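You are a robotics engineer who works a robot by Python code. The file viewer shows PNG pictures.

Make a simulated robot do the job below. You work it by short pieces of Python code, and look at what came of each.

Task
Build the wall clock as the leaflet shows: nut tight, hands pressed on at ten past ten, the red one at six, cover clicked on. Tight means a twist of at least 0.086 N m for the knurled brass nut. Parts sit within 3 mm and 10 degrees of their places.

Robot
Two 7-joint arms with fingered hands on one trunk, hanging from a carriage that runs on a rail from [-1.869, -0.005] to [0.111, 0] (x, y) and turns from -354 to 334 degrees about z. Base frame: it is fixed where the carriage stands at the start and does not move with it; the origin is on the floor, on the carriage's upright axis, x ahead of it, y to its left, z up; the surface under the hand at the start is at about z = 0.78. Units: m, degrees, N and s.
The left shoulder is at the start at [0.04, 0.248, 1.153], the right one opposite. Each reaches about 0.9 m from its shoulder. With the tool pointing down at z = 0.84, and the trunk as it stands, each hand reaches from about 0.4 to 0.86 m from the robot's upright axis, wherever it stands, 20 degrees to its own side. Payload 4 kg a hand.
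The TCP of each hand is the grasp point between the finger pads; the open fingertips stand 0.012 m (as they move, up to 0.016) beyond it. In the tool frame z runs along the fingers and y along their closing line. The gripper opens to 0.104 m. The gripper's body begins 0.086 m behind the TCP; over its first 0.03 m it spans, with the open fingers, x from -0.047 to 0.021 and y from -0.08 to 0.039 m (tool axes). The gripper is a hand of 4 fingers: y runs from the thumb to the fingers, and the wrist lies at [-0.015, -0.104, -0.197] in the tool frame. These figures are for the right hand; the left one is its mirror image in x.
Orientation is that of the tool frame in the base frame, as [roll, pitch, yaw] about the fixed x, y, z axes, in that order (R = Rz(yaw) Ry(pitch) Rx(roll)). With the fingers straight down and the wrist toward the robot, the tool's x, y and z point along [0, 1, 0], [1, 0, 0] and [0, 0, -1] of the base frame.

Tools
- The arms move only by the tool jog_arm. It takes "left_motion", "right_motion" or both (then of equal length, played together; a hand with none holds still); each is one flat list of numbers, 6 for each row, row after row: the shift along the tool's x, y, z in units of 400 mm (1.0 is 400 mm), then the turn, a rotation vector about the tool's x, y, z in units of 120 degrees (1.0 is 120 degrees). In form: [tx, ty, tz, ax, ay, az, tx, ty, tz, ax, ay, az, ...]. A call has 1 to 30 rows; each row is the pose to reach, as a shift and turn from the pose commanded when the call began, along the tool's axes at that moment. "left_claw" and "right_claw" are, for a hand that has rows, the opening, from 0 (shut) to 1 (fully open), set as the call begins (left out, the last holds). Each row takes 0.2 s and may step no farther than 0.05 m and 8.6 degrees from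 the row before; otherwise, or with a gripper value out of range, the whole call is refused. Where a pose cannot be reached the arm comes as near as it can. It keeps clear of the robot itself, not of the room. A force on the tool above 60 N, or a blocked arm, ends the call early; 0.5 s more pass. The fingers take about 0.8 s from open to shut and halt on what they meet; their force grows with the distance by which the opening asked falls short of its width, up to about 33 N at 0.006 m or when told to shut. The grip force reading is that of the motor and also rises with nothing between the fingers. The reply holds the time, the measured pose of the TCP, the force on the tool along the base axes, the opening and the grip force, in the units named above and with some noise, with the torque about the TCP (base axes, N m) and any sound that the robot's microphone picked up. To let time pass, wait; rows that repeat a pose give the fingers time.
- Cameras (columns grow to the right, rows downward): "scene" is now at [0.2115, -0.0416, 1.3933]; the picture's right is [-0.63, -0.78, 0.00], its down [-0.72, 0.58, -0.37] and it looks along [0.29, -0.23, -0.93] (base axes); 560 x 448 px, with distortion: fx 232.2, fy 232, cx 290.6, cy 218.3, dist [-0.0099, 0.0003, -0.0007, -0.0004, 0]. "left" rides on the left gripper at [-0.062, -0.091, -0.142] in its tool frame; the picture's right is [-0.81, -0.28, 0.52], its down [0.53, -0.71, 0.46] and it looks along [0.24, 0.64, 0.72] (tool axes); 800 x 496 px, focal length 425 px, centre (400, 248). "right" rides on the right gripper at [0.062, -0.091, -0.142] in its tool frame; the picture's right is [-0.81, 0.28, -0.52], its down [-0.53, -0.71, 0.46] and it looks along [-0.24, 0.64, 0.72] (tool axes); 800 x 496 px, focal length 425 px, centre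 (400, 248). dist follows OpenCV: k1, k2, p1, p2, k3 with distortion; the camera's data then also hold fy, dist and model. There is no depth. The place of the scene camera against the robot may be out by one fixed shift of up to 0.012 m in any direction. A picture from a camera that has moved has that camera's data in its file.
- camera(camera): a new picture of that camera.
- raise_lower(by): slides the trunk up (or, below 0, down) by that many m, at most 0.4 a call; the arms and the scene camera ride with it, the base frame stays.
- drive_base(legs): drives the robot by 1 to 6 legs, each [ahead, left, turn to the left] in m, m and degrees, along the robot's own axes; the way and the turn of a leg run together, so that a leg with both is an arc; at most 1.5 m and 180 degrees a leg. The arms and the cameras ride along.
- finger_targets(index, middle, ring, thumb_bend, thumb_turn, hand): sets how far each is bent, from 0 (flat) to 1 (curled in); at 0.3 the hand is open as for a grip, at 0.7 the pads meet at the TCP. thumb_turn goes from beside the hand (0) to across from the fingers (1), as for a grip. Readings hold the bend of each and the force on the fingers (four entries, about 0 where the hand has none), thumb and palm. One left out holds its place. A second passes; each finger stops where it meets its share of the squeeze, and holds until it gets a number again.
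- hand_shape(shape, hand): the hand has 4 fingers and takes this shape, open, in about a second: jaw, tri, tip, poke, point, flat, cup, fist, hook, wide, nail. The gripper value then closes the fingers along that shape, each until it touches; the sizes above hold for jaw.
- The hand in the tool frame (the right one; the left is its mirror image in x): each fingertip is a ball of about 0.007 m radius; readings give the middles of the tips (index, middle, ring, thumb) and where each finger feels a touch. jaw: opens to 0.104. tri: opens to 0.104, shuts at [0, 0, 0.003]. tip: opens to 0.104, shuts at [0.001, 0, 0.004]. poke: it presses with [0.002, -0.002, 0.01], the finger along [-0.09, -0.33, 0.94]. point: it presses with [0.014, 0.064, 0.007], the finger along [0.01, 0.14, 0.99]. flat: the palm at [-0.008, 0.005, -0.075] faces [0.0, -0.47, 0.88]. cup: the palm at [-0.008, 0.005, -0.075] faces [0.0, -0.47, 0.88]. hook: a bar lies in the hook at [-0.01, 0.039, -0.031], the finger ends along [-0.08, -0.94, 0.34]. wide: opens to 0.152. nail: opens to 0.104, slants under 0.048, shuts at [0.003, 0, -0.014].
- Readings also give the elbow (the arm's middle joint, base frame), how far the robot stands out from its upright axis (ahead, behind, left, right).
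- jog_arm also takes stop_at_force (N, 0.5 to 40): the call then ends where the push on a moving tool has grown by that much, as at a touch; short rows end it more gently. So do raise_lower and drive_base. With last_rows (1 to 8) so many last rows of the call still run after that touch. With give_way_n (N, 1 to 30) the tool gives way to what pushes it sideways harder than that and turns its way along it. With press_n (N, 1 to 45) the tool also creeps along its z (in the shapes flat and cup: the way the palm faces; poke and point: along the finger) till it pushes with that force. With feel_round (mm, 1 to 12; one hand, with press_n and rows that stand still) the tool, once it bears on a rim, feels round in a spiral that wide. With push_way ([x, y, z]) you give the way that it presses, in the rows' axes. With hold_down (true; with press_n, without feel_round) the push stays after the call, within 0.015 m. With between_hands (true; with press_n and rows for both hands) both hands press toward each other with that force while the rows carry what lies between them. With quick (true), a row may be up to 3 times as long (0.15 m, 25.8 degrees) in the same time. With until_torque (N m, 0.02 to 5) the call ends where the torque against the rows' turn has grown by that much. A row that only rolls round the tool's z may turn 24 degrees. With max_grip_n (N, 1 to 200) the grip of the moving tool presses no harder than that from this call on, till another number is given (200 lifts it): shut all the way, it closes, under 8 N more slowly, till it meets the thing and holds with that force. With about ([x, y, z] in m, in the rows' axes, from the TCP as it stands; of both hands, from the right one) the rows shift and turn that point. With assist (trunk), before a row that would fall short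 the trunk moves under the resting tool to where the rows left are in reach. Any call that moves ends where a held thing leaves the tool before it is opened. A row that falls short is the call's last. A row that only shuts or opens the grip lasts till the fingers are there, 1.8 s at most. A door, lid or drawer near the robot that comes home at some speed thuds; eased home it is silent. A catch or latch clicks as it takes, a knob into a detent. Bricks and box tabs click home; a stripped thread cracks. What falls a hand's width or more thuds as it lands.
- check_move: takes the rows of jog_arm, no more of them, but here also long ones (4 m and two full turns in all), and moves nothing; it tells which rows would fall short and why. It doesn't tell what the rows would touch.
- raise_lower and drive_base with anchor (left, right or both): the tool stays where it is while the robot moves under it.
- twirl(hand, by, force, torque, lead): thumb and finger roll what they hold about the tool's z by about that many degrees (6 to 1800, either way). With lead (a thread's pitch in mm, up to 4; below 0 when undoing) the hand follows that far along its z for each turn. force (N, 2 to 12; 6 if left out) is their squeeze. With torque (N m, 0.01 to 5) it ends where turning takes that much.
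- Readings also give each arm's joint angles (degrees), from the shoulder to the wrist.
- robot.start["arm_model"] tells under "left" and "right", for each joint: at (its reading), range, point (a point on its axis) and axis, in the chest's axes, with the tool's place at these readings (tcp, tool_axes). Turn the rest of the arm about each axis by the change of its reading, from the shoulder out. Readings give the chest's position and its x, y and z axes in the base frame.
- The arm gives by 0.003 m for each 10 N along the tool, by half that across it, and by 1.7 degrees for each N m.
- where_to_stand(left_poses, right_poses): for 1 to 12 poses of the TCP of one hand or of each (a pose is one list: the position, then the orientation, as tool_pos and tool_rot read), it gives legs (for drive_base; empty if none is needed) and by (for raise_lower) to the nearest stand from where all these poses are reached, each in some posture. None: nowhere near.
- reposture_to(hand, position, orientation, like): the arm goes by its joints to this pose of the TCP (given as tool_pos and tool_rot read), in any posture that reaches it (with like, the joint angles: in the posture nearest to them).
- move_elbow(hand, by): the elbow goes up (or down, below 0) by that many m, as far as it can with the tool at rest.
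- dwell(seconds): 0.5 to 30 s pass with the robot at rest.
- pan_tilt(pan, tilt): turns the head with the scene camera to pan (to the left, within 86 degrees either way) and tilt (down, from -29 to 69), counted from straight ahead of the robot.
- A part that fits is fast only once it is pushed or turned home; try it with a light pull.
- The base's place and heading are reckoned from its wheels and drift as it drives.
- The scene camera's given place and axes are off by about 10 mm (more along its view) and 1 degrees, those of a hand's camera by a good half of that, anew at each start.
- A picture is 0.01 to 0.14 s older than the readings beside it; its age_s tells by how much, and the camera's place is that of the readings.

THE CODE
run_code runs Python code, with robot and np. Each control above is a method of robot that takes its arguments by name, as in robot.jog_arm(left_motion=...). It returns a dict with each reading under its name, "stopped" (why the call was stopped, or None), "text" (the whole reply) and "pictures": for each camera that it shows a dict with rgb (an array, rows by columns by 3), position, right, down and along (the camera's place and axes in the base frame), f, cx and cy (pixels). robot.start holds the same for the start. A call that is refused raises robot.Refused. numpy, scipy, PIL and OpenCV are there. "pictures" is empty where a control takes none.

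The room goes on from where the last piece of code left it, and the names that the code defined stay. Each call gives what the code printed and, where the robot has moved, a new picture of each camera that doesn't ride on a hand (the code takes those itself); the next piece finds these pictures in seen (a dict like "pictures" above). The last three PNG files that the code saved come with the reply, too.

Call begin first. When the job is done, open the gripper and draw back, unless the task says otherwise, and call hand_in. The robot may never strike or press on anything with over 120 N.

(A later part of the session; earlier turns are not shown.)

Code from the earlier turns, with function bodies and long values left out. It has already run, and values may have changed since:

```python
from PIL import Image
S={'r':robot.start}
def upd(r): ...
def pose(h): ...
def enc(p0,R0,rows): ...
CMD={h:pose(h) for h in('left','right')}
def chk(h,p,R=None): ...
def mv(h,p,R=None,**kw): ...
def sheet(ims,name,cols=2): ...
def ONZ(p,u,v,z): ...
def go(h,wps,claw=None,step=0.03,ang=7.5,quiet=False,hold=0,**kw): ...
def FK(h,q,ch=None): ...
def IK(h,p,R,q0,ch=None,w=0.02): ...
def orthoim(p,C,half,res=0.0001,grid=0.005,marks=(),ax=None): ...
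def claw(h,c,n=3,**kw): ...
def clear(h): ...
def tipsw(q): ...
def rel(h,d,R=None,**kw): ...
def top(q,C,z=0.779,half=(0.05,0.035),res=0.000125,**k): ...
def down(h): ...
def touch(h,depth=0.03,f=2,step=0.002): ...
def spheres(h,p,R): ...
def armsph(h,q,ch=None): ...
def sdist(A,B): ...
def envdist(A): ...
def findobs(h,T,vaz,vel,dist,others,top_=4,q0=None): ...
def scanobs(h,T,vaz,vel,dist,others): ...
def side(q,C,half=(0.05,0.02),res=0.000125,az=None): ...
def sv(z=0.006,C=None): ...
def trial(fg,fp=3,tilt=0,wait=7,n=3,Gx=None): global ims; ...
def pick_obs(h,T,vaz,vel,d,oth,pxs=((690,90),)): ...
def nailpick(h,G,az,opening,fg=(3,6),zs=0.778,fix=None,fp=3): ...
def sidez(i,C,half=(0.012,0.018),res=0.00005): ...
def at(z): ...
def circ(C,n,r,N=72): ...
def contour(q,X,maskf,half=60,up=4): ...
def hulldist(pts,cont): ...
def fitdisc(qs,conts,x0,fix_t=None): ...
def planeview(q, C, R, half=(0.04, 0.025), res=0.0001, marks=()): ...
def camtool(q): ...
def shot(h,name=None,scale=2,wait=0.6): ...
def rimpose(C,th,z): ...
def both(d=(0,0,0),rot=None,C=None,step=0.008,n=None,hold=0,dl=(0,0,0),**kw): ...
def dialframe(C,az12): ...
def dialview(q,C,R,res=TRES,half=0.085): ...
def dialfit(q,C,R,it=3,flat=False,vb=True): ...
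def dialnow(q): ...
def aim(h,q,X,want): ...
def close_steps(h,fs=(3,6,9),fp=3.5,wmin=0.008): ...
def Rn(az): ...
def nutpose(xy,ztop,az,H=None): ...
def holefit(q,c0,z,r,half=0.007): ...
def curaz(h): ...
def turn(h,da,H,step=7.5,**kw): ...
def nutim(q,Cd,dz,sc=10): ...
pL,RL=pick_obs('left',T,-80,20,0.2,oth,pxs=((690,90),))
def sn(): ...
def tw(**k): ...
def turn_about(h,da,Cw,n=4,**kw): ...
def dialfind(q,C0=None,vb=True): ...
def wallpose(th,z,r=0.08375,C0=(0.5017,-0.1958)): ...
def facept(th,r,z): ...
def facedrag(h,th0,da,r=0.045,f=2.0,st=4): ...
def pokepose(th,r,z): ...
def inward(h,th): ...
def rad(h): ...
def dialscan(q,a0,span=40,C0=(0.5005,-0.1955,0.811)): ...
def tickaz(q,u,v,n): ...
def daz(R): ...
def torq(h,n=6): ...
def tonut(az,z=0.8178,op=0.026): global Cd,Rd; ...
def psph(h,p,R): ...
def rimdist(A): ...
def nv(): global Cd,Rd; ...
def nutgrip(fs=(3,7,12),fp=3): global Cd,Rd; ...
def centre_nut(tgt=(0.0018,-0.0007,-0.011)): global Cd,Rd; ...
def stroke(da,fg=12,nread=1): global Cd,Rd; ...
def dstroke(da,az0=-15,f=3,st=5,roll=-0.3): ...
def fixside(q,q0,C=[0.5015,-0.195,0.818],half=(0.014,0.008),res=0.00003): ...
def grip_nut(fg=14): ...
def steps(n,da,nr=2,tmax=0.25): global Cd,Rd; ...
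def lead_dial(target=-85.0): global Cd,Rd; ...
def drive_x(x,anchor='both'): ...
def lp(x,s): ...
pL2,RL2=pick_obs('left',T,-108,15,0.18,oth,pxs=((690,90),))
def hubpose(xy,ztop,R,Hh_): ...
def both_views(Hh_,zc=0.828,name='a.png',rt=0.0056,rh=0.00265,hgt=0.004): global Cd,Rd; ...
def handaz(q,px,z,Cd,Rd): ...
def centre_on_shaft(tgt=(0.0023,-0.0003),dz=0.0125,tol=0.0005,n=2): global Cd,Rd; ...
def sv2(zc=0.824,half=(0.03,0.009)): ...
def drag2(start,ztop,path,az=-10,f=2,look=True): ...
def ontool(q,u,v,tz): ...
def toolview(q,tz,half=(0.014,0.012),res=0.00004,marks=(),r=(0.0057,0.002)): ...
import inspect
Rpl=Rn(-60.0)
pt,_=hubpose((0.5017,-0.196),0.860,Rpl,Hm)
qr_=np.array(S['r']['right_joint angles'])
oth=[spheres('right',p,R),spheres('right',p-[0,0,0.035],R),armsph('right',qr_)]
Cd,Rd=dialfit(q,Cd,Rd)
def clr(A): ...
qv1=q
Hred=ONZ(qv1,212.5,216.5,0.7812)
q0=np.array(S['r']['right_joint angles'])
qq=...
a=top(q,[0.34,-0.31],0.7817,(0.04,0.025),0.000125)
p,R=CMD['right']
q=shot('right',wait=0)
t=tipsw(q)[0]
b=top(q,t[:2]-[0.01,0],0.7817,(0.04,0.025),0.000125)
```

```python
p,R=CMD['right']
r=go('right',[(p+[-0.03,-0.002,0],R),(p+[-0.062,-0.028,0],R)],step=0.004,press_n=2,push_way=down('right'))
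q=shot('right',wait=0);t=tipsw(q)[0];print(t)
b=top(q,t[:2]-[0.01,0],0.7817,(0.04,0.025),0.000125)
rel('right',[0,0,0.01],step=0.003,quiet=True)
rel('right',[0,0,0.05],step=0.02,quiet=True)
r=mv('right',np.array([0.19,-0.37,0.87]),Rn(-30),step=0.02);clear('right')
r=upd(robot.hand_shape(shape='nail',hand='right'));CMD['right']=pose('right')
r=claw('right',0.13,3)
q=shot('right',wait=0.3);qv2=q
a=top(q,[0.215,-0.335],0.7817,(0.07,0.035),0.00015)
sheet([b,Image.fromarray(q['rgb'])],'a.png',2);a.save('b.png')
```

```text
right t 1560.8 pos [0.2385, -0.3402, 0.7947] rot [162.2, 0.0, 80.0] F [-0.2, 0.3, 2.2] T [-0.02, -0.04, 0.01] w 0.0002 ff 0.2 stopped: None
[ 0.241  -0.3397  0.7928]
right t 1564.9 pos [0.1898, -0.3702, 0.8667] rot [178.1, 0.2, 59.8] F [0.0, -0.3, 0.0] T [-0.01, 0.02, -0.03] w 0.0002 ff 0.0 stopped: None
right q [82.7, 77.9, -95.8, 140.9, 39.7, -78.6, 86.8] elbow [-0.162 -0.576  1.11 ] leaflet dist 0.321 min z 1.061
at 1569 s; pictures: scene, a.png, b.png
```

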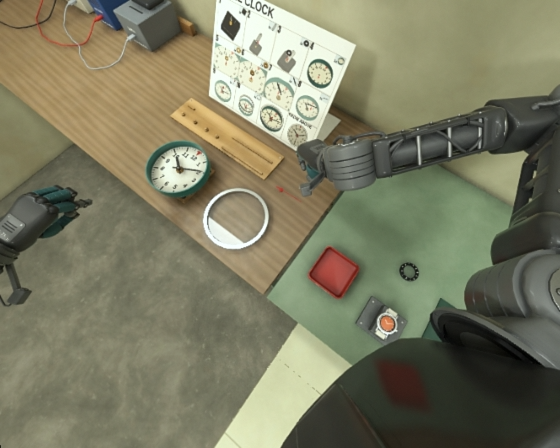

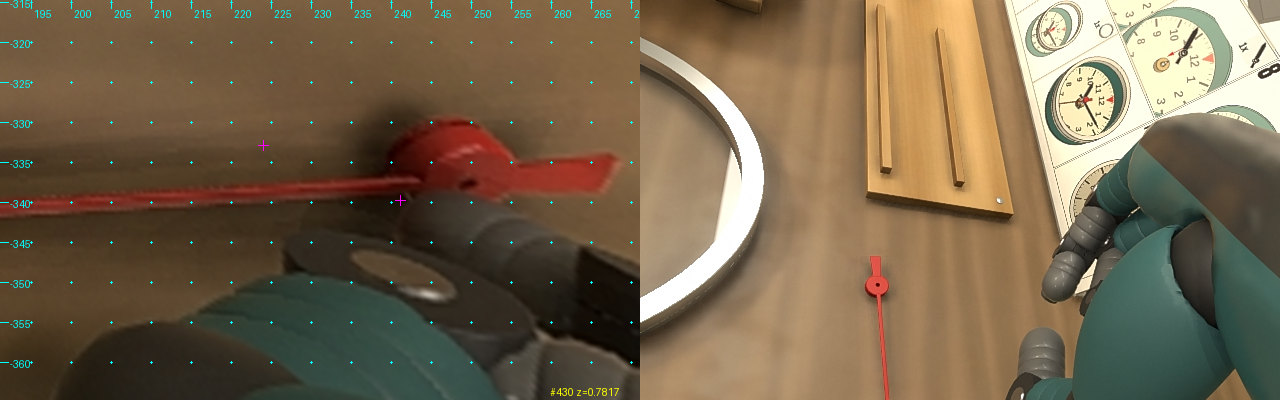

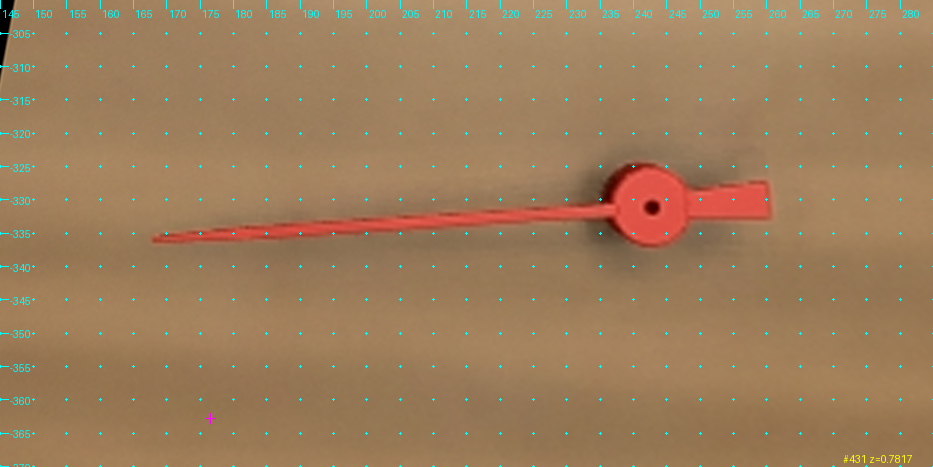

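```python
Hred=np.array([0.2428,-0.3312,0.7817]);azr=183.7
Rg=Rn(azr-90);Hw=np.array([0.0026,-0.0008,-0.008])
pg,_=hubpose(Hred[:2],Hred[2],Rg,Hw)
print({k:round(v,3) for k,v in clr(spheres('right',pg,Rg)).items()})
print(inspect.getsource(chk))
w=[(np.array([0.24,-0.33,0.87]),Rn(a)) for a in (-10,20,50,75)]+[(pg+[0,0,0.06],Rg)]
print(chk('right',w+[(pg,Rg)]))
```

```text
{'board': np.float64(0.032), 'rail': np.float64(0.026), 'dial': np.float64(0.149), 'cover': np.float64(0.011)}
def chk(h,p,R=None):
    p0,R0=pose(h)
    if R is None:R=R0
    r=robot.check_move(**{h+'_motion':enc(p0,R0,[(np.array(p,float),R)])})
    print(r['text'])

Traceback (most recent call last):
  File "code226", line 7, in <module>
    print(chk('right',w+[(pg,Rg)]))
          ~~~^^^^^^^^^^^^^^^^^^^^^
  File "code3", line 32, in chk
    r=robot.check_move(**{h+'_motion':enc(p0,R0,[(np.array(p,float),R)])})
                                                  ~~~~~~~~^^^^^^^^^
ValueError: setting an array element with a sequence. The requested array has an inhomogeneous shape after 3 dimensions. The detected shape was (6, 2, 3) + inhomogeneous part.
at 1569 s; pictures: none, as the robot has not moved
```

```python
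def chkw(h,w):
    p0,R0=CMD[h];print(robot.check_move(**{h+'_motion':enc(p0,R0,w)})['text'])
chkw('right',w+[(pg,Rg)])
r=go('right',w[:3],step=0.02);clear('right')
```

```text
every row is in reach
right fingertips at the last pose, as now bent (base frame): [[0.241, -0.315, 0.79], [0.254, -0.332, 0.823], [0.27, -0.335, 0.831], [0.244, -0.344, 0.79]]
right t 1571.7 pos [0.2398, -0.3292, 0.8717] rot [177.6, 0.2, 140.4] F [1.0, -0.2, 0.5] T [0.0, -0.01, -0.01] w 0.0143 ff 0.1 stopped: None
right q [86.6, 73.9, -96.0, 117.3, 102.3, -45.8, -28.3] elbow [-0.139 -0.575  1.115] leaflet dist 0.215 min z 1.064
at 1572 s; pictures: scene
```

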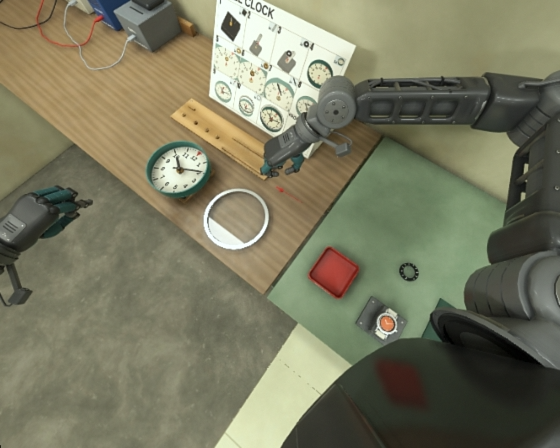

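```python
r=go('right',w[3:],step=0.02);clear('right')
r=mv('right',pg+[0,0,0.02],Rg,step=0.01,quiet=True)
r=mv('right',pg+[0,0,0.008],Rg,step=0.004,hold=1);clear('right')
q=shot('right',wait=0.3)
def tzof(q,z): return (q['tR'].T@(np.array([q['tp'][0],q['tp'][1],z])-q['tp']))[2]
tz=tzof(q,0.7817);print(tz)
sheet([toolview(q,tz,marks=[(0.0026,-0.0008)],r=(0.0057,0.0011)),Image.fromarray(q['rgb'])],'a.png',2)
toolview(q,tz,half=(0.02,0.08),res=0.00016).save('b.png')
```

```text
right t 1573.7 pos [0.2458, -0.3285, 0.8346] rot [178.0, 0.1, -175.9] F [-0.6, -0.2, -0.4] T [0.01, 0.02, 0.02] w 0.0143 ff 0.2 stopped: None
right q [82.1, 59.4, -94.0, 96.5, 123.9, -69.5, -80.8] elbow [-0.06  -0.552  1.094] leaflet dist 0.167 min z 1.029
right t 1576.0 pos [0.2446, -0.3289, 0.7836] rot [178.0, 0.0, -176.0] F [-0.2, 0.4, 0.5] T [0.0, 0.01, -0.01] w 0.0143 ff 0.1 stopped: None
right q [76.8, 57.4, -95.4, 93.4, 122.3, -65.2, -84.9] elbow [-0.053 -0.547  1.077] leaflet dist 0.140 min z 0.976
0.002448592411149637
at 1576 s; pictures: scene, a.png, b.png
```

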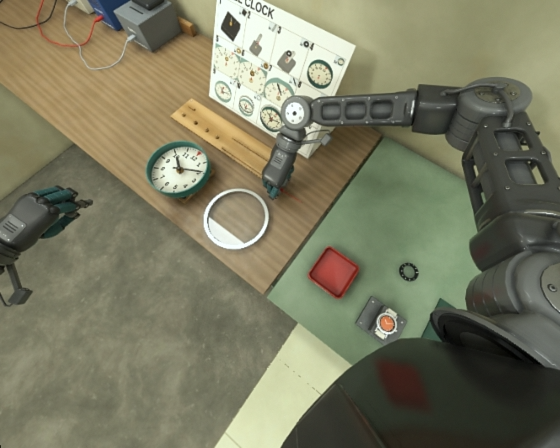

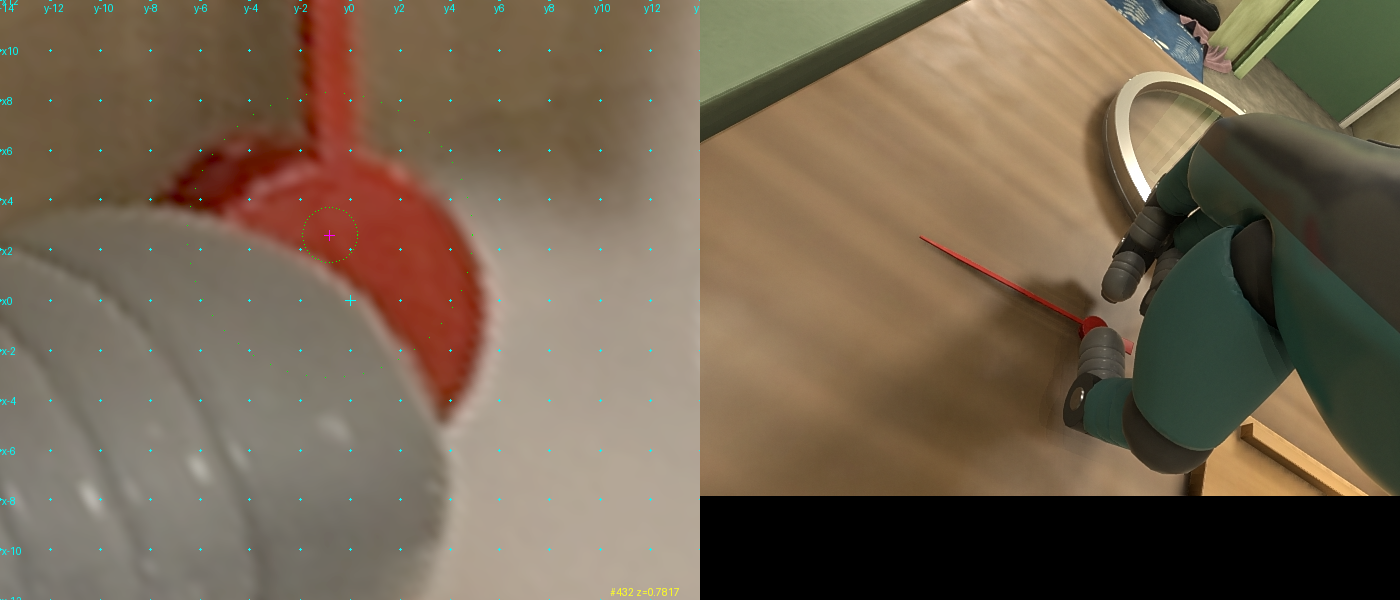

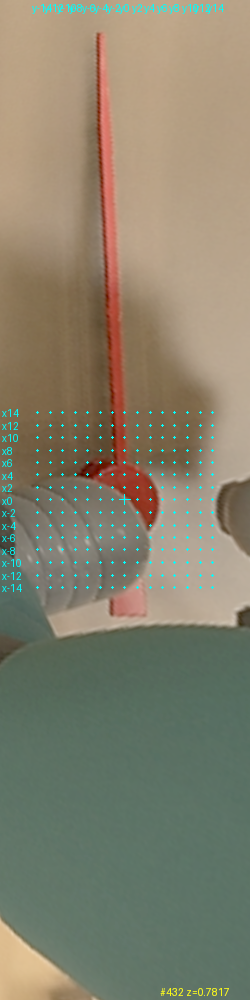

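```python
d=CMD['right'][1]@np.array([-0.0022,0.0003,0]);d[2]=0
rel('right',d+[0,0,-0.003],step=0.002,hold=1)
q=shot('right',wait=0.3);tz=tzof(q,0.7817);print(tz)
a=toolview(q,tz,marks=[(0.0026,-0.0008)],r=(0.0057,0.0011))
sheet([a],'a.png',1)
```

```text
right t 1577.2 pos [0.2456, -0.3272, 0.7796] rot [178.0, 0.0, -176.0] F [-0.1, -0.7, 0.2] T [0.0, -0.02, 0.0] w 0.0143 ff 0.1 stopped: None
-0.0023354644966112354
at 1578 s; pictures: scene, a.png
```

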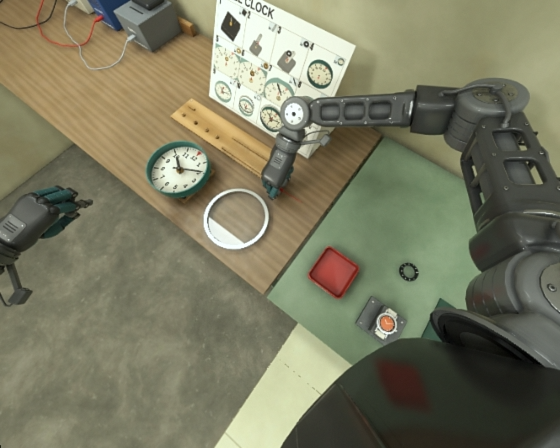

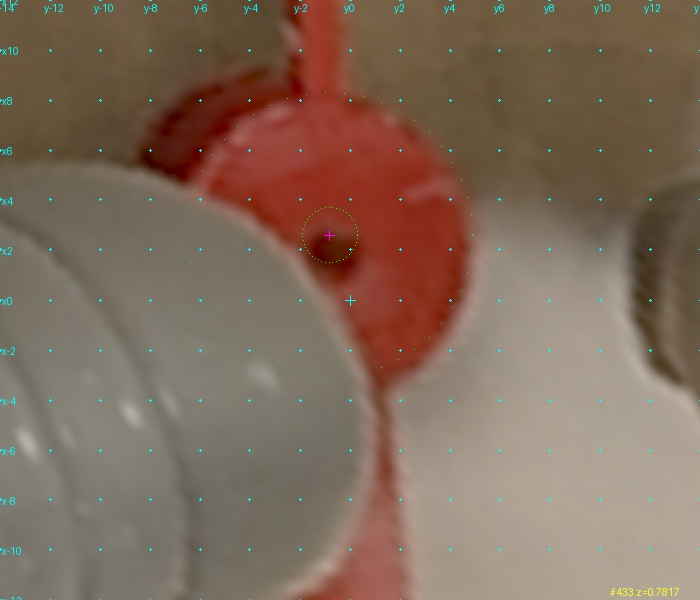

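```python
r=touch('right',0.012,1.5,0.002)
r=go('right',[CMD['right']],hold=4,press_n=3)
q=shot('right',wait=0);tz=tzof(q,0.7817);print(tz)
a=toolview(q,tz,marks=[(0.0026,-0.0008)],r=(0.0057,0.0011))
sheet([a],'a.png',1)
```

```text
!! ["stopped in row 6 (right hand): the force on the tool changed by as much as was asked; the commanded pose now lies on the row's line, as far along as the tool got"]
right t 1579.3 pos [0.2479, -0.3286, 0.7743] rot [178.1, 0.0, -176.0] F [0.4, 0.6, -0.6] T [0.0, -0.05, 0.0] w 0.0143 ff 0.1 stopped: True
right t 1580.4 pos [0.2484, -0.3286, 0.7738] rot [178.1, 0.1, -176.0] F [-0.1, -0.8, 3.5] T [-0.04, 0.0, 0.02] w 0.0141 ff 0.0 stopped: None
-0.008320485166025213
at 1580 s; pictures: scene, a.png
```

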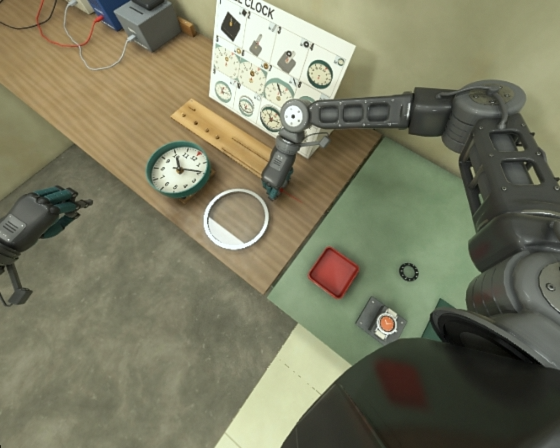

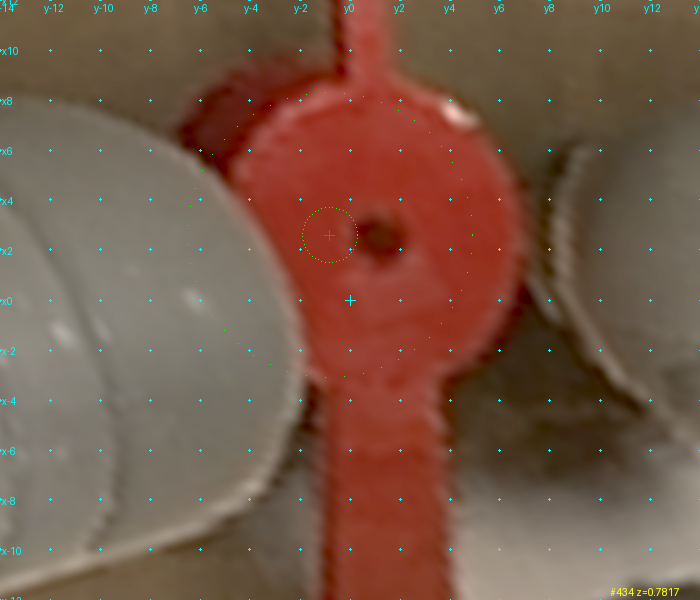

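```python
ok=close_steps('right',(3,6),3.0,0.002);print(ok)
q=shot('right',wait=0);tz=tzof(q,0.7817);print(tz)
a=toolview(q,tz,marks=[(0.0026,-0.0008)],r=(0.0057,0.0011))
for k in range(2):
    rel('right',[0,0,0.004],step=0.002,quiet=True)
r=rel('right',[0,0,0.004],step=0.003)
r=upd(robot.dwell(seconds=4));print(r['right_grip_width'],r['right_finger forces'])
q2=shot('right',wait=0)
b=toolview(q2,tz,marks=[(0.0026,-0.0008)],r=(0.0057,0.0011))
sheet([a,b],'a.png',2)
sheet([toolview(q,tz,half=(0.02,0.085),res=0.00016),toolview(q2,tz,half=(0.02,0.085),res=0.00016)],'b.png',2)
```

```text
w 0.0083 [2.7, 0.0, 0.0, 0.0, 3.0, 0.0]
w 0.0069 [6.0, 0.0, 0.0, 0.0, 4.9, 0.0]
True
-0.00837757419752957
right t 1586.5 pos [0.2461, -0.3288, 0.785] rot [177.9, 0.0, -176.1] F [0.7, -1.0, 0.7] T [-0.02, 0.01, 0.0] w 0.0064 ff 3.2 stopped: None
0.0064 [1.9, 0.0, 0.0, 0.0, 1.7, 0.0]
at 1591 s; pictures: scene, a.png, b.png
```

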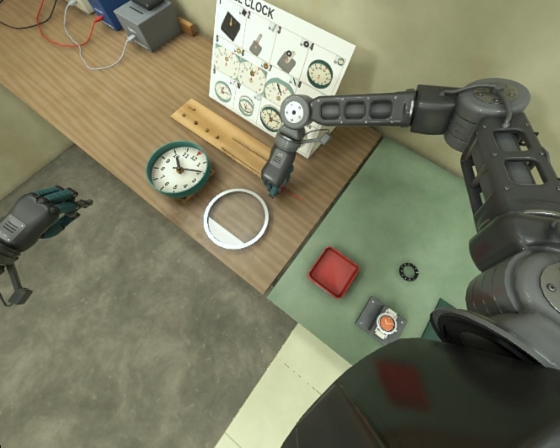

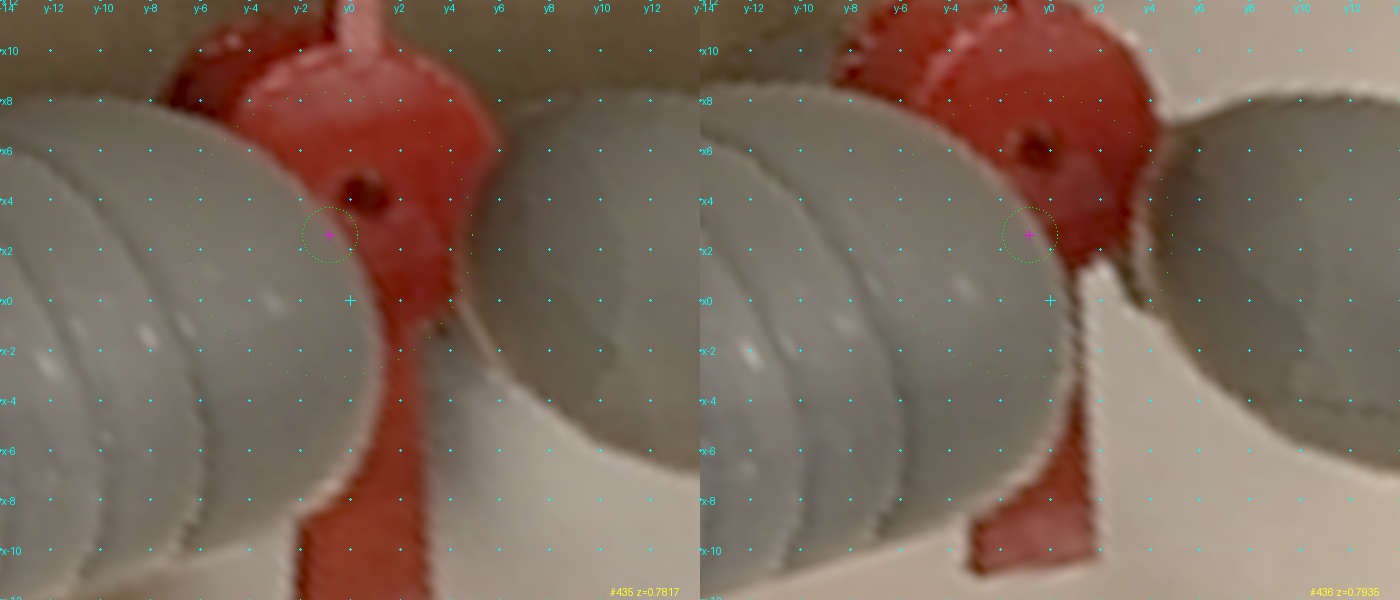

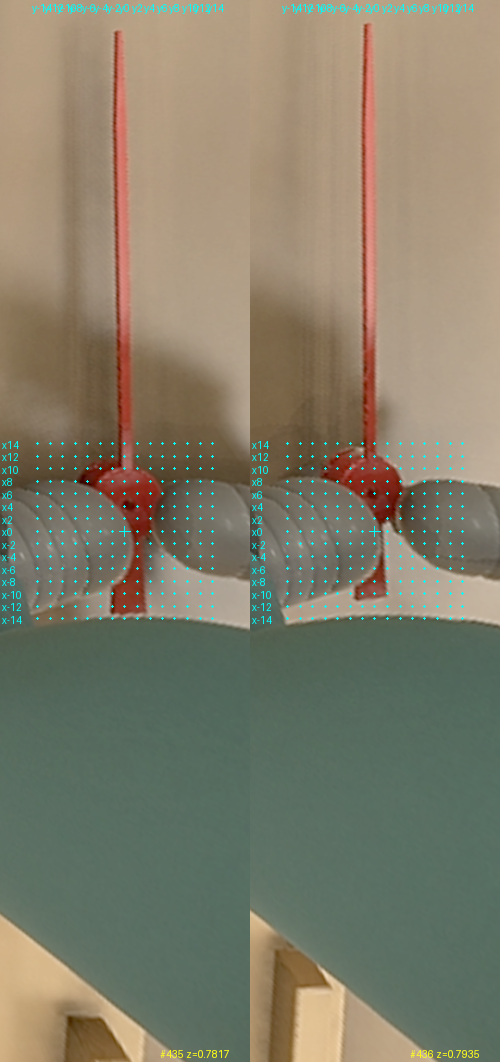

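```python
rel('right',[0,0,-0.008],step=0.003,quiet=True)
r=touch('right',0.008,1.2,0.001)
r=claw('right',0.13,4)
rel('right',[0,0,0.004],step=0.002,quiet=True,hold=1)
q=shot('right',wait=0.3);tz=tzof(q,0.7817);print(tz)
a=toolview(q,tz,marks=[(0.001,-0.0008)],r=(0.0057,0.0011))
sheet([a,toolview(q,tz,half=(0.02,0.085),res=0.00028)],'a.png',2)
```

```text
!! ["stopped in row 3 (right hand): the force on the tool changed by as much as was asked; the commanded pose now lies on the row's line, as far along as the tool got"]
right t 1592.8 pos [0.2469, -0.3286, 0.7757] rot [177.9, -0.1, -176.0] F [-0.6, -1.0, 0.3] T [-0.03, 0.01, 0.03] w 0.0065 ff 2.8 stopped: True
-0.0023930817816446804
at 1595 s; pictures: scene, a.png
```

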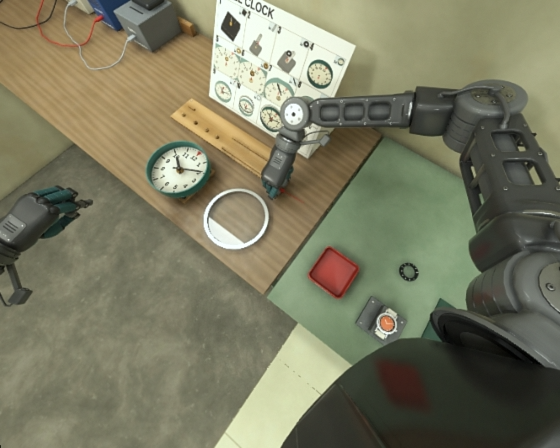

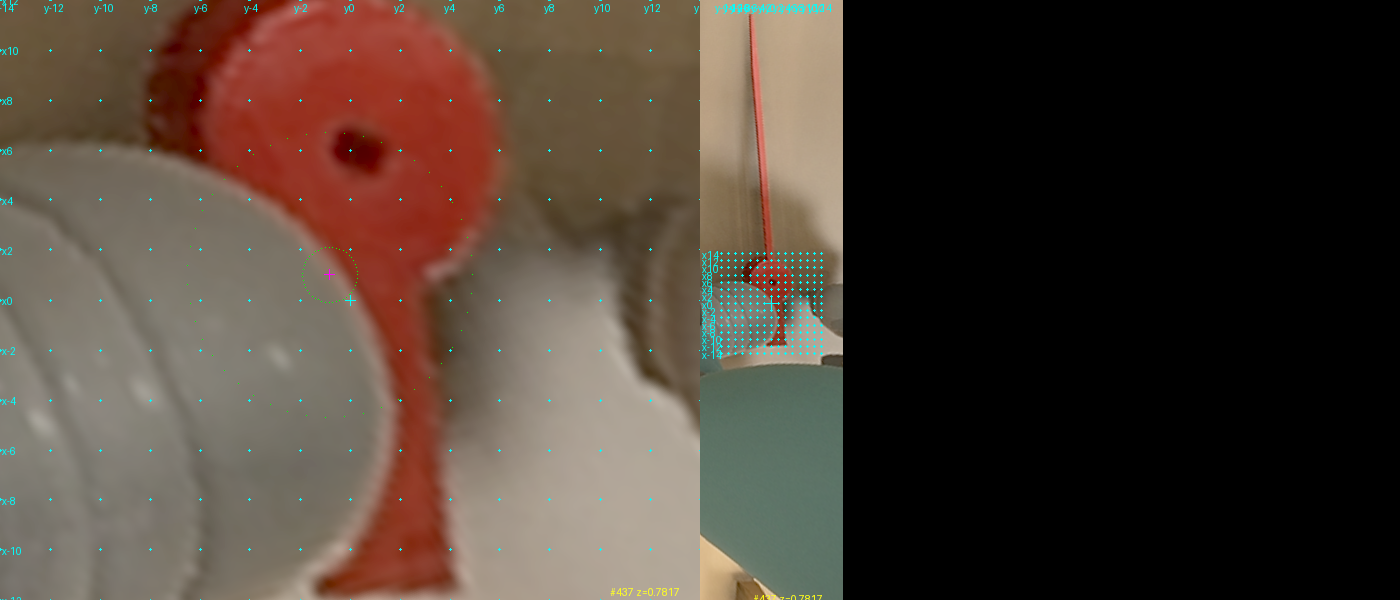

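```python
d=CMD['right'][1]@np.array([0.0051,0.0016,0]);d[2]=0
rel('right',d,step=0.002,hold=1)
q=shot('right',wait=0.3);tz=tzof(q,0.7817);print(tz)
a=toolview(q,tz,marks=[(0.001,-0.0008)],r=(0.0057,0.0011))
r=touch('right',0.012,1.5,0.002)
r=go('right',[CMD['right']],hold=4,press_n=3)
q=shot('right',wait=0);tz=tzof(q,0.7817);print(tz)
b=toolview(q,tz,marks=[(0.001,-0.0008)],r=(0.0057,0.0011))
sheet([a,b],'a.png',2)
```

```text
right t 1596.2 pos [0.2425, -0.3284, 0.7786] rot [177.9, -0.1, -176.1] F [0.9, 0.2, 0.5] T [-0.02, 0.01, 0.0] w 0.0134 ff 0.1 stopped: None
-0.0032821878869245314
  !! ["stopped in row 5 (right hand): the force on the tool changed by as much as was asked; the commanded pose now lies on the row's line, as far along as the tool got"]
right t 1598.2 pos [0.2429, -0.3276, 0.7723] rot [177.9, -0.1, -176.0] F [0.0, 0.3, 0.7] T [-0.02, 0.02, 0.0] w 0.0136 ff 0.2 stopped: True
right t 1599.7 pos [0.243, -0.3263, 0.7736] rot [178.1, 0.0, -176.0] F [0.2, 0.8, 4.0] T [-0.02, 0.0, 0.03] w 0.0139 ff 0.1 stopped: None
-0.008133688878348684
at 1600 s; pictures: scene, a.png
```

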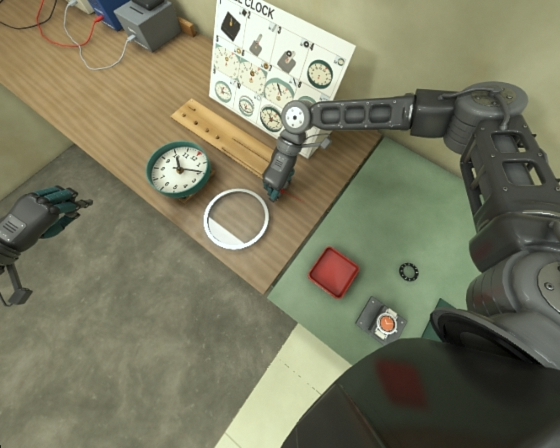

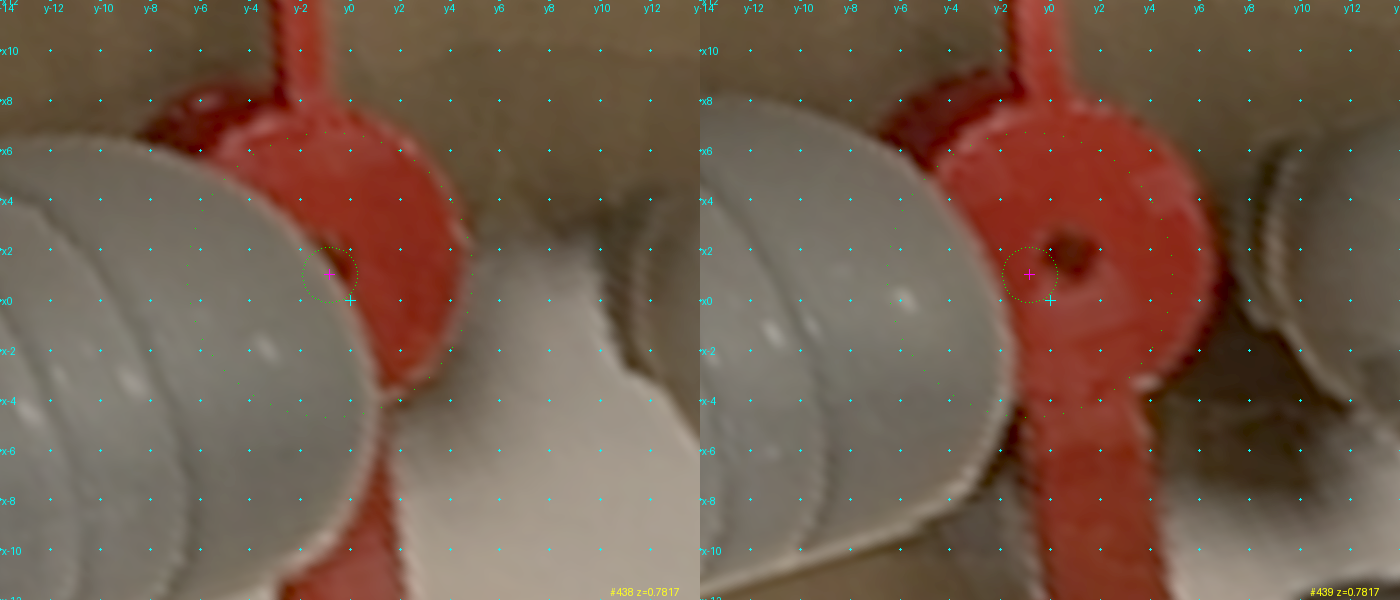

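```python
def grip_lift(fs=(3,6)):
    global q,q2
    ok=close_steps('right',fs,3.0,0.002);print(ok)
    q=shot('right',wait=0);tz=tzof(q,0.7817);print(tz)
    a=toolview(q,tz,marks=[(0.0026,-0.0008)],r=(0.0057,0.0011))
    for k in range(2):
        rel('right',[0,0,0.004],step=0.002,quiet=True)
    r=rel('right',[0,0,0.004],step=0.003)
    r=upd(robot.dwell(seconds=4));print(r['right_grip_width'],r['right_finger forces'])
    q2=shot('right',wait=0)
    b=toolview(q2,tz,marks=[(0.0026,-0.0008)],r=(0.0057,0.0011))
    sheet([a,b],'a.png',2)
    sheet([toolview(q,tz,half=(0.02,0.085),res=0.0002),toolview(q2,tz,half=(0.02,0.085),res=0.0002)],'b.png',2)
grip_lift()
```

```text
w 0.0085 [3.6, 0.0, 0.0, 0.0, 3.4, 0.0]
w 0.0072 [6.7, 0.1, 0.0, 0.0, 5.3, 0.0]
True
-0.008237980506537691
right t 1606.2 pos [0.2423, -0.3276, 0.7844] rot [178.0, 0.1, -175.9] F [1.0, 0.3, 0.6] T [0.0, 0.03, 0.03] w 0.0066 ff 3.6 stopped: None
0.0066 [2.4, 0.0, 0.0, 0.0, 2.3, 0.1]
at 1610 s; pictures: scene, a.png, b.png
```

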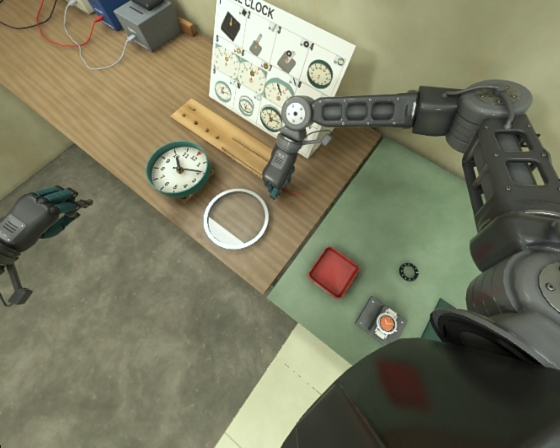

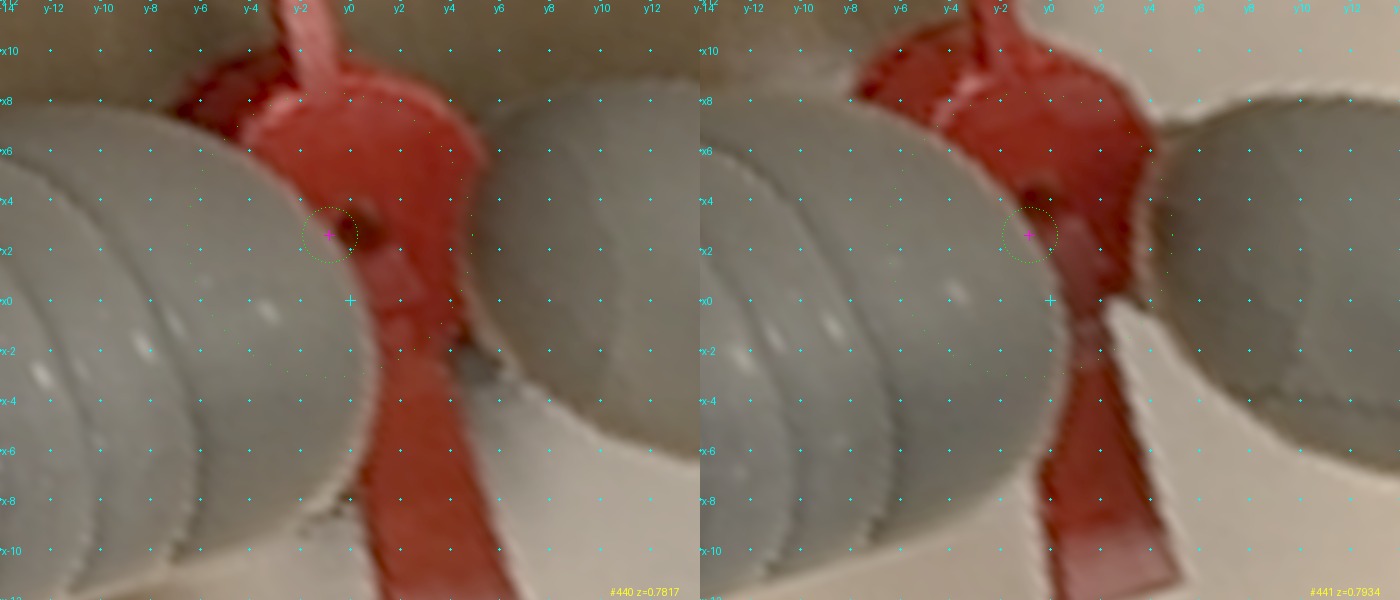

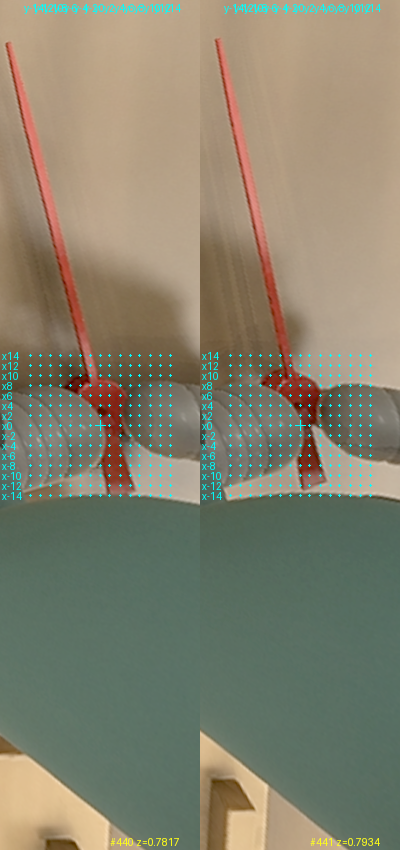

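```python
ims=[toolview(q2,-0.0083,marks=[(0.0039,-0.0006)],r=(0.0057,0.0011))]
r=claw('right',0.0,6,max_grip_n=5);print(r['right_grip_width'],r['right_finger forces'])
r=upd(robot.dwell(seconds=5));print(r['right_grip_width'],r['right_finger forces'])
q3=shot('right',wait=0)
ims.append(toolview(q3,-0.0083,marks=[(0.0039,-0.0006)],r=(0.0057,0.0011)))
sheet(ims,'a.png',2)
sheet([toolview(q2,-0.0083,half=(0.02,0.085),res=0.0002),toolview(q3,-0.0083,half=(0.02,0.085),res=0.0002)],'b.png',2)
```

```text
0.0066 [2.4, 0.0, 0.1, 0.0, 2.4, 0.1]
0.0066 [2.3, 0.0, 0.1, 0.0, 2.2, 0.0]
at 1617 s; pictures: scene, a.png, b.png
```

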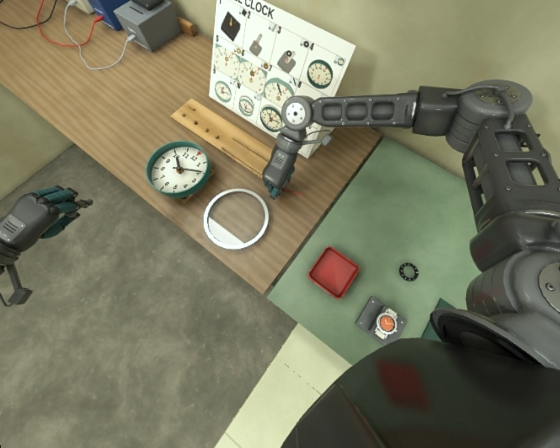

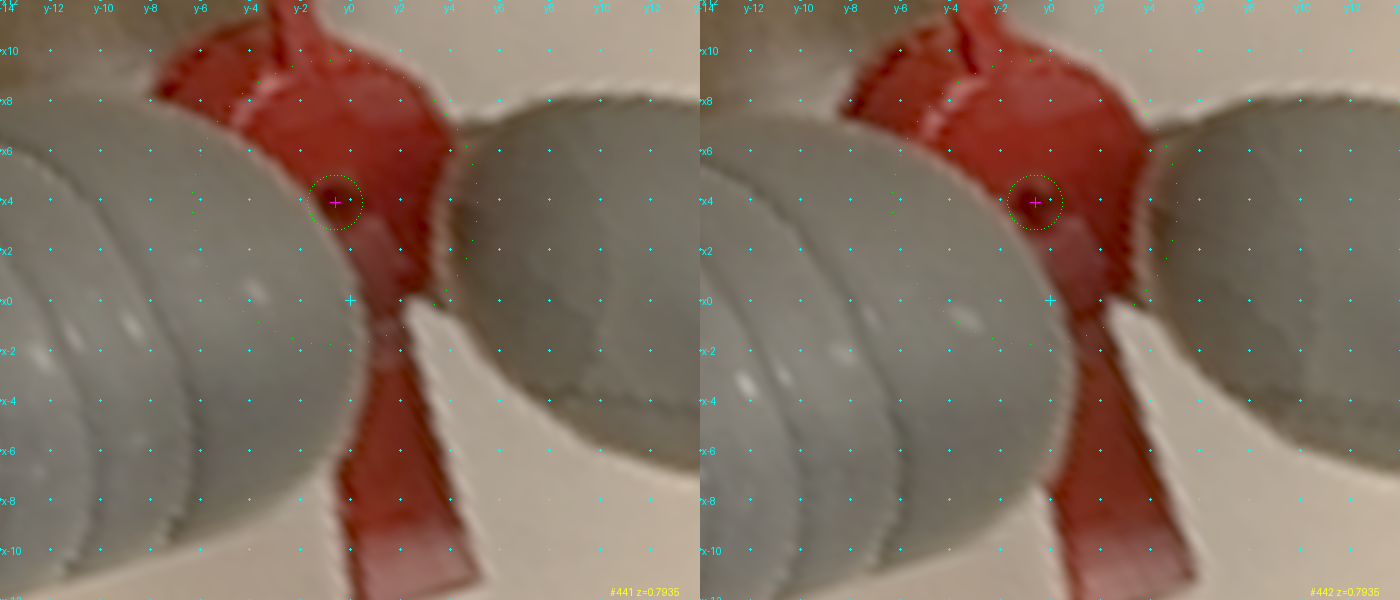

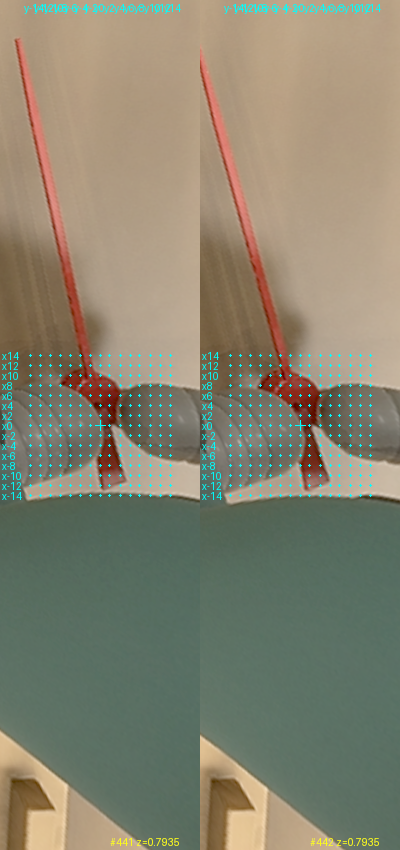

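```python
def redpose(q,tz=-0.0083,vb=True):
    # red pixels -> line fit in tool plane
    R=q['tR'];Cc=q['tp']+R@[0,0,tz];res=0.0002;half=(0.05,0.09)
    im=np.asarray(orthoim(q,Cc,half,res,ax=(R[:,1],R[:,0]))).astype(float)
    m=(im[...,0]>1.55*im[...,1])&(im[...,0]>1.55*im[...,2])&(im[...,0]>70)&(im[...,1]<1.25*im[...,2]+10)
    v,u=np.nonzero(m);y=u*res-half[0];x=half[1]-v*res
    k=(x>0.016)&(np.abs(y)<0.04)
    A=np.polyfit(x[k],y[k],1)
    if vb:print('ptr angle in tool %.1f y@4mm %.1f xmax %.1f n %d'%(np.degrees(np.arctan(A[0])),1000*np.polyval(A,0.004),1000*x[k].max(),k.sum()))
    return A
redpose(q2);redpose(q3)
r=upd(robot.dwell(seconds=8));q4=shot('right',wait=0);redpose(q4);print(r['right_grip_width'],r['right_finger forces'])
Hr=np.array([0.0039,-0.0006,-0.0083])
turn('right',-15,Hr,quiet=True);turn('right',15,Hr,quiet=True)
q5=shot('right',wait=0.3);redpose(q5);print(S['r']['right_grip_width'],S['r']['right_finger forces'])
sheet([toolview(x,-0.0083,marks=[(0.0039,-0.0006)],r=(0.0057,0.0011)) for x in (q4,q5)],'a.png',2)
```

```text
ptr angle in tool -12.1 y@4mm -0.6 xmax 77.4 n 2980
ptr angle in tool -15.3 y@4mm -0.8 xmax 76.2 n 2846
ptr angle in tool -11.9 y@4mm -0.6 xmax 77.6 n 3011
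0.0065 [2.1, 0.1, 0.0, 0.1, 2.1, 0.0]
ptr angle in tool -11.8 y@4mm -0.6 xmax 77.6 n 2927
0.0065 [2.1, 0.0, 0.0, 0.0, 2.2, 0.0]
at 1627 s; pictures: scene, a.png
```

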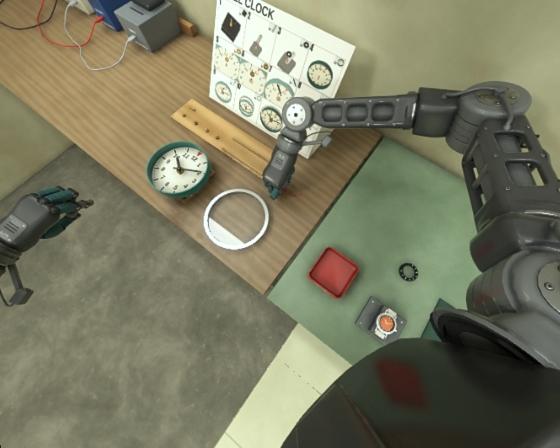

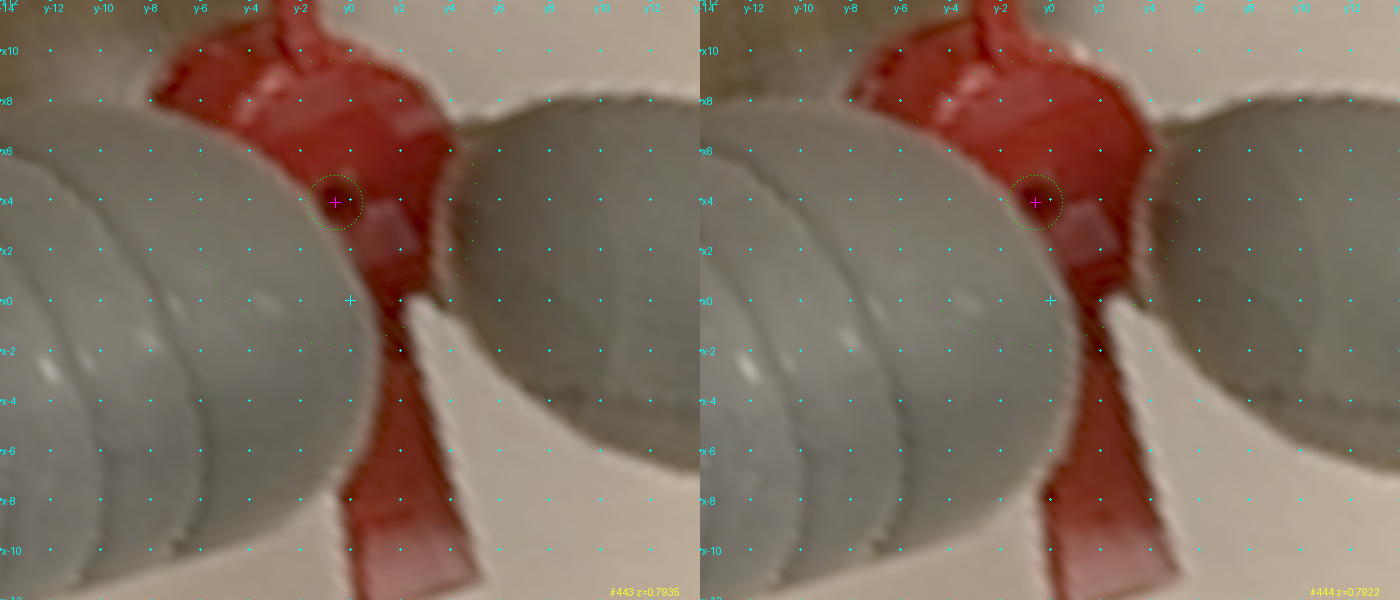

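```python
p,R=CMD['right']
rel('right',[0,0,0.07],step=0.01,quiet=True)
turn('right',-12-curaz('right'),Hr,step=6);clear('right')
q=shot('right',wait=0);redpose(q)
drive_x(-0.013,anchor=None)
q=shot('right',wait=0);redpose(q)
Rpl=Rn(-12)
pt,_=hubpose((0.5017,-0.196),0.860,Rpl,Hr)
r=mv('right',pt,Rpl,step=0.012);clear('right')
q=shot('right',wait=0.3);redpose(q);Cd,Rd=dialfit(q,Cd,Rd);print(r['right_finger forces'])
sheet([toolview(q,-0.0083,marks=[(0.0039,-0.0006)],r=(0.0057,0.0011)),Image.fromarray(q['rgb'])],'a.png',2)
p,R=CMD['right'];qr_=np.array(S['r']['right_joint angles'])
oth=[spheres('right',p,R),spheres('right',p-[0,0,0.032],R),armsph('right',qr_)]
for vaz in (-95,-108,-120,-135,-150):
    print(vaz,end=' ');pick_obs('left',[0.5015,-0.195,0.829],vaz,11,0.18,oth,pxs=((690,90),))
for nm,(a,b) in dict(pL=(pL,RL),pL2=(pL2,RL2)).items():
    A=spheres('left',a,b);print(nm,envdist(A),[round(sdist(A,o),3) for o in oth])
```

```text
!! ['stopped in row 9 (right hand): the held thing left the tool; the commanded pose is now the measured one']
right t 1630.8 pos [0.2421, -0.3295, 0.8545] rot [177.9, 0.3, 140.0] F [-0.4, -1.5, 0.1] T [-0.01, -0.02, 0.01] w 0.0002 ff 2.6 stopped: stopped in row 9 (right hand): the held thing left the tool; the commanded pose is now the measured one
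right q [81.5, 72.9, -93.6, 116.1, 100.1, -44.5, -28.4] elbow [-0.133 -0.573  1.11 ] leaflet dist 0.206 min z 1.048
Traceback (most recent call last):
  File "code237", line 4, in <module>
    q=shot('right',wait=0);redpose(q)
                           ~~~~~~~^^^
  File "code236", line 8, in redpose
    A=np.polyfit(x[k],y[k],1)
TypeError: expected non-empty vector for x
at 1631 s; pictures: scene
```

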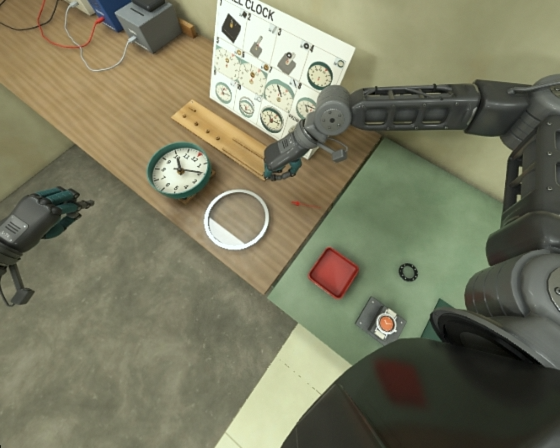

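```python
r=claw('right',0.13,2)
w=[(np.array([0.22,-0.35,0.87]),Rn(20)),(np.array([0.17,-0.38,0.87]),Rn(-10))]
r=go('right',w,step=0.02);clear('right')
q=shot('right',wait=0.3);qv3=q
Image.fromarray(q['rgb']).save('a.png')
top(q,[0.17,-0.33],0.7817,(0.08,0.06),0.00015).save('b.png')
```

```text
right t 1634.6 pos [0.168, -0.3791, 0.8706] rot [178.2, 0.1, 80.2] F [0.5, -0.1, 0.2] T [-0.02, -0.01, -0.01] w 0.0132 ff 0.0 stopped: None
right q [78.5, 90.0, -92.5, 142.4, 44.9, -58.9, 61.4] elbow [-0.229 -0.573  1.122] leaflet dist 0.307 min z 1.065
at 1635 s; pictures: scene, a.png, b.png
```

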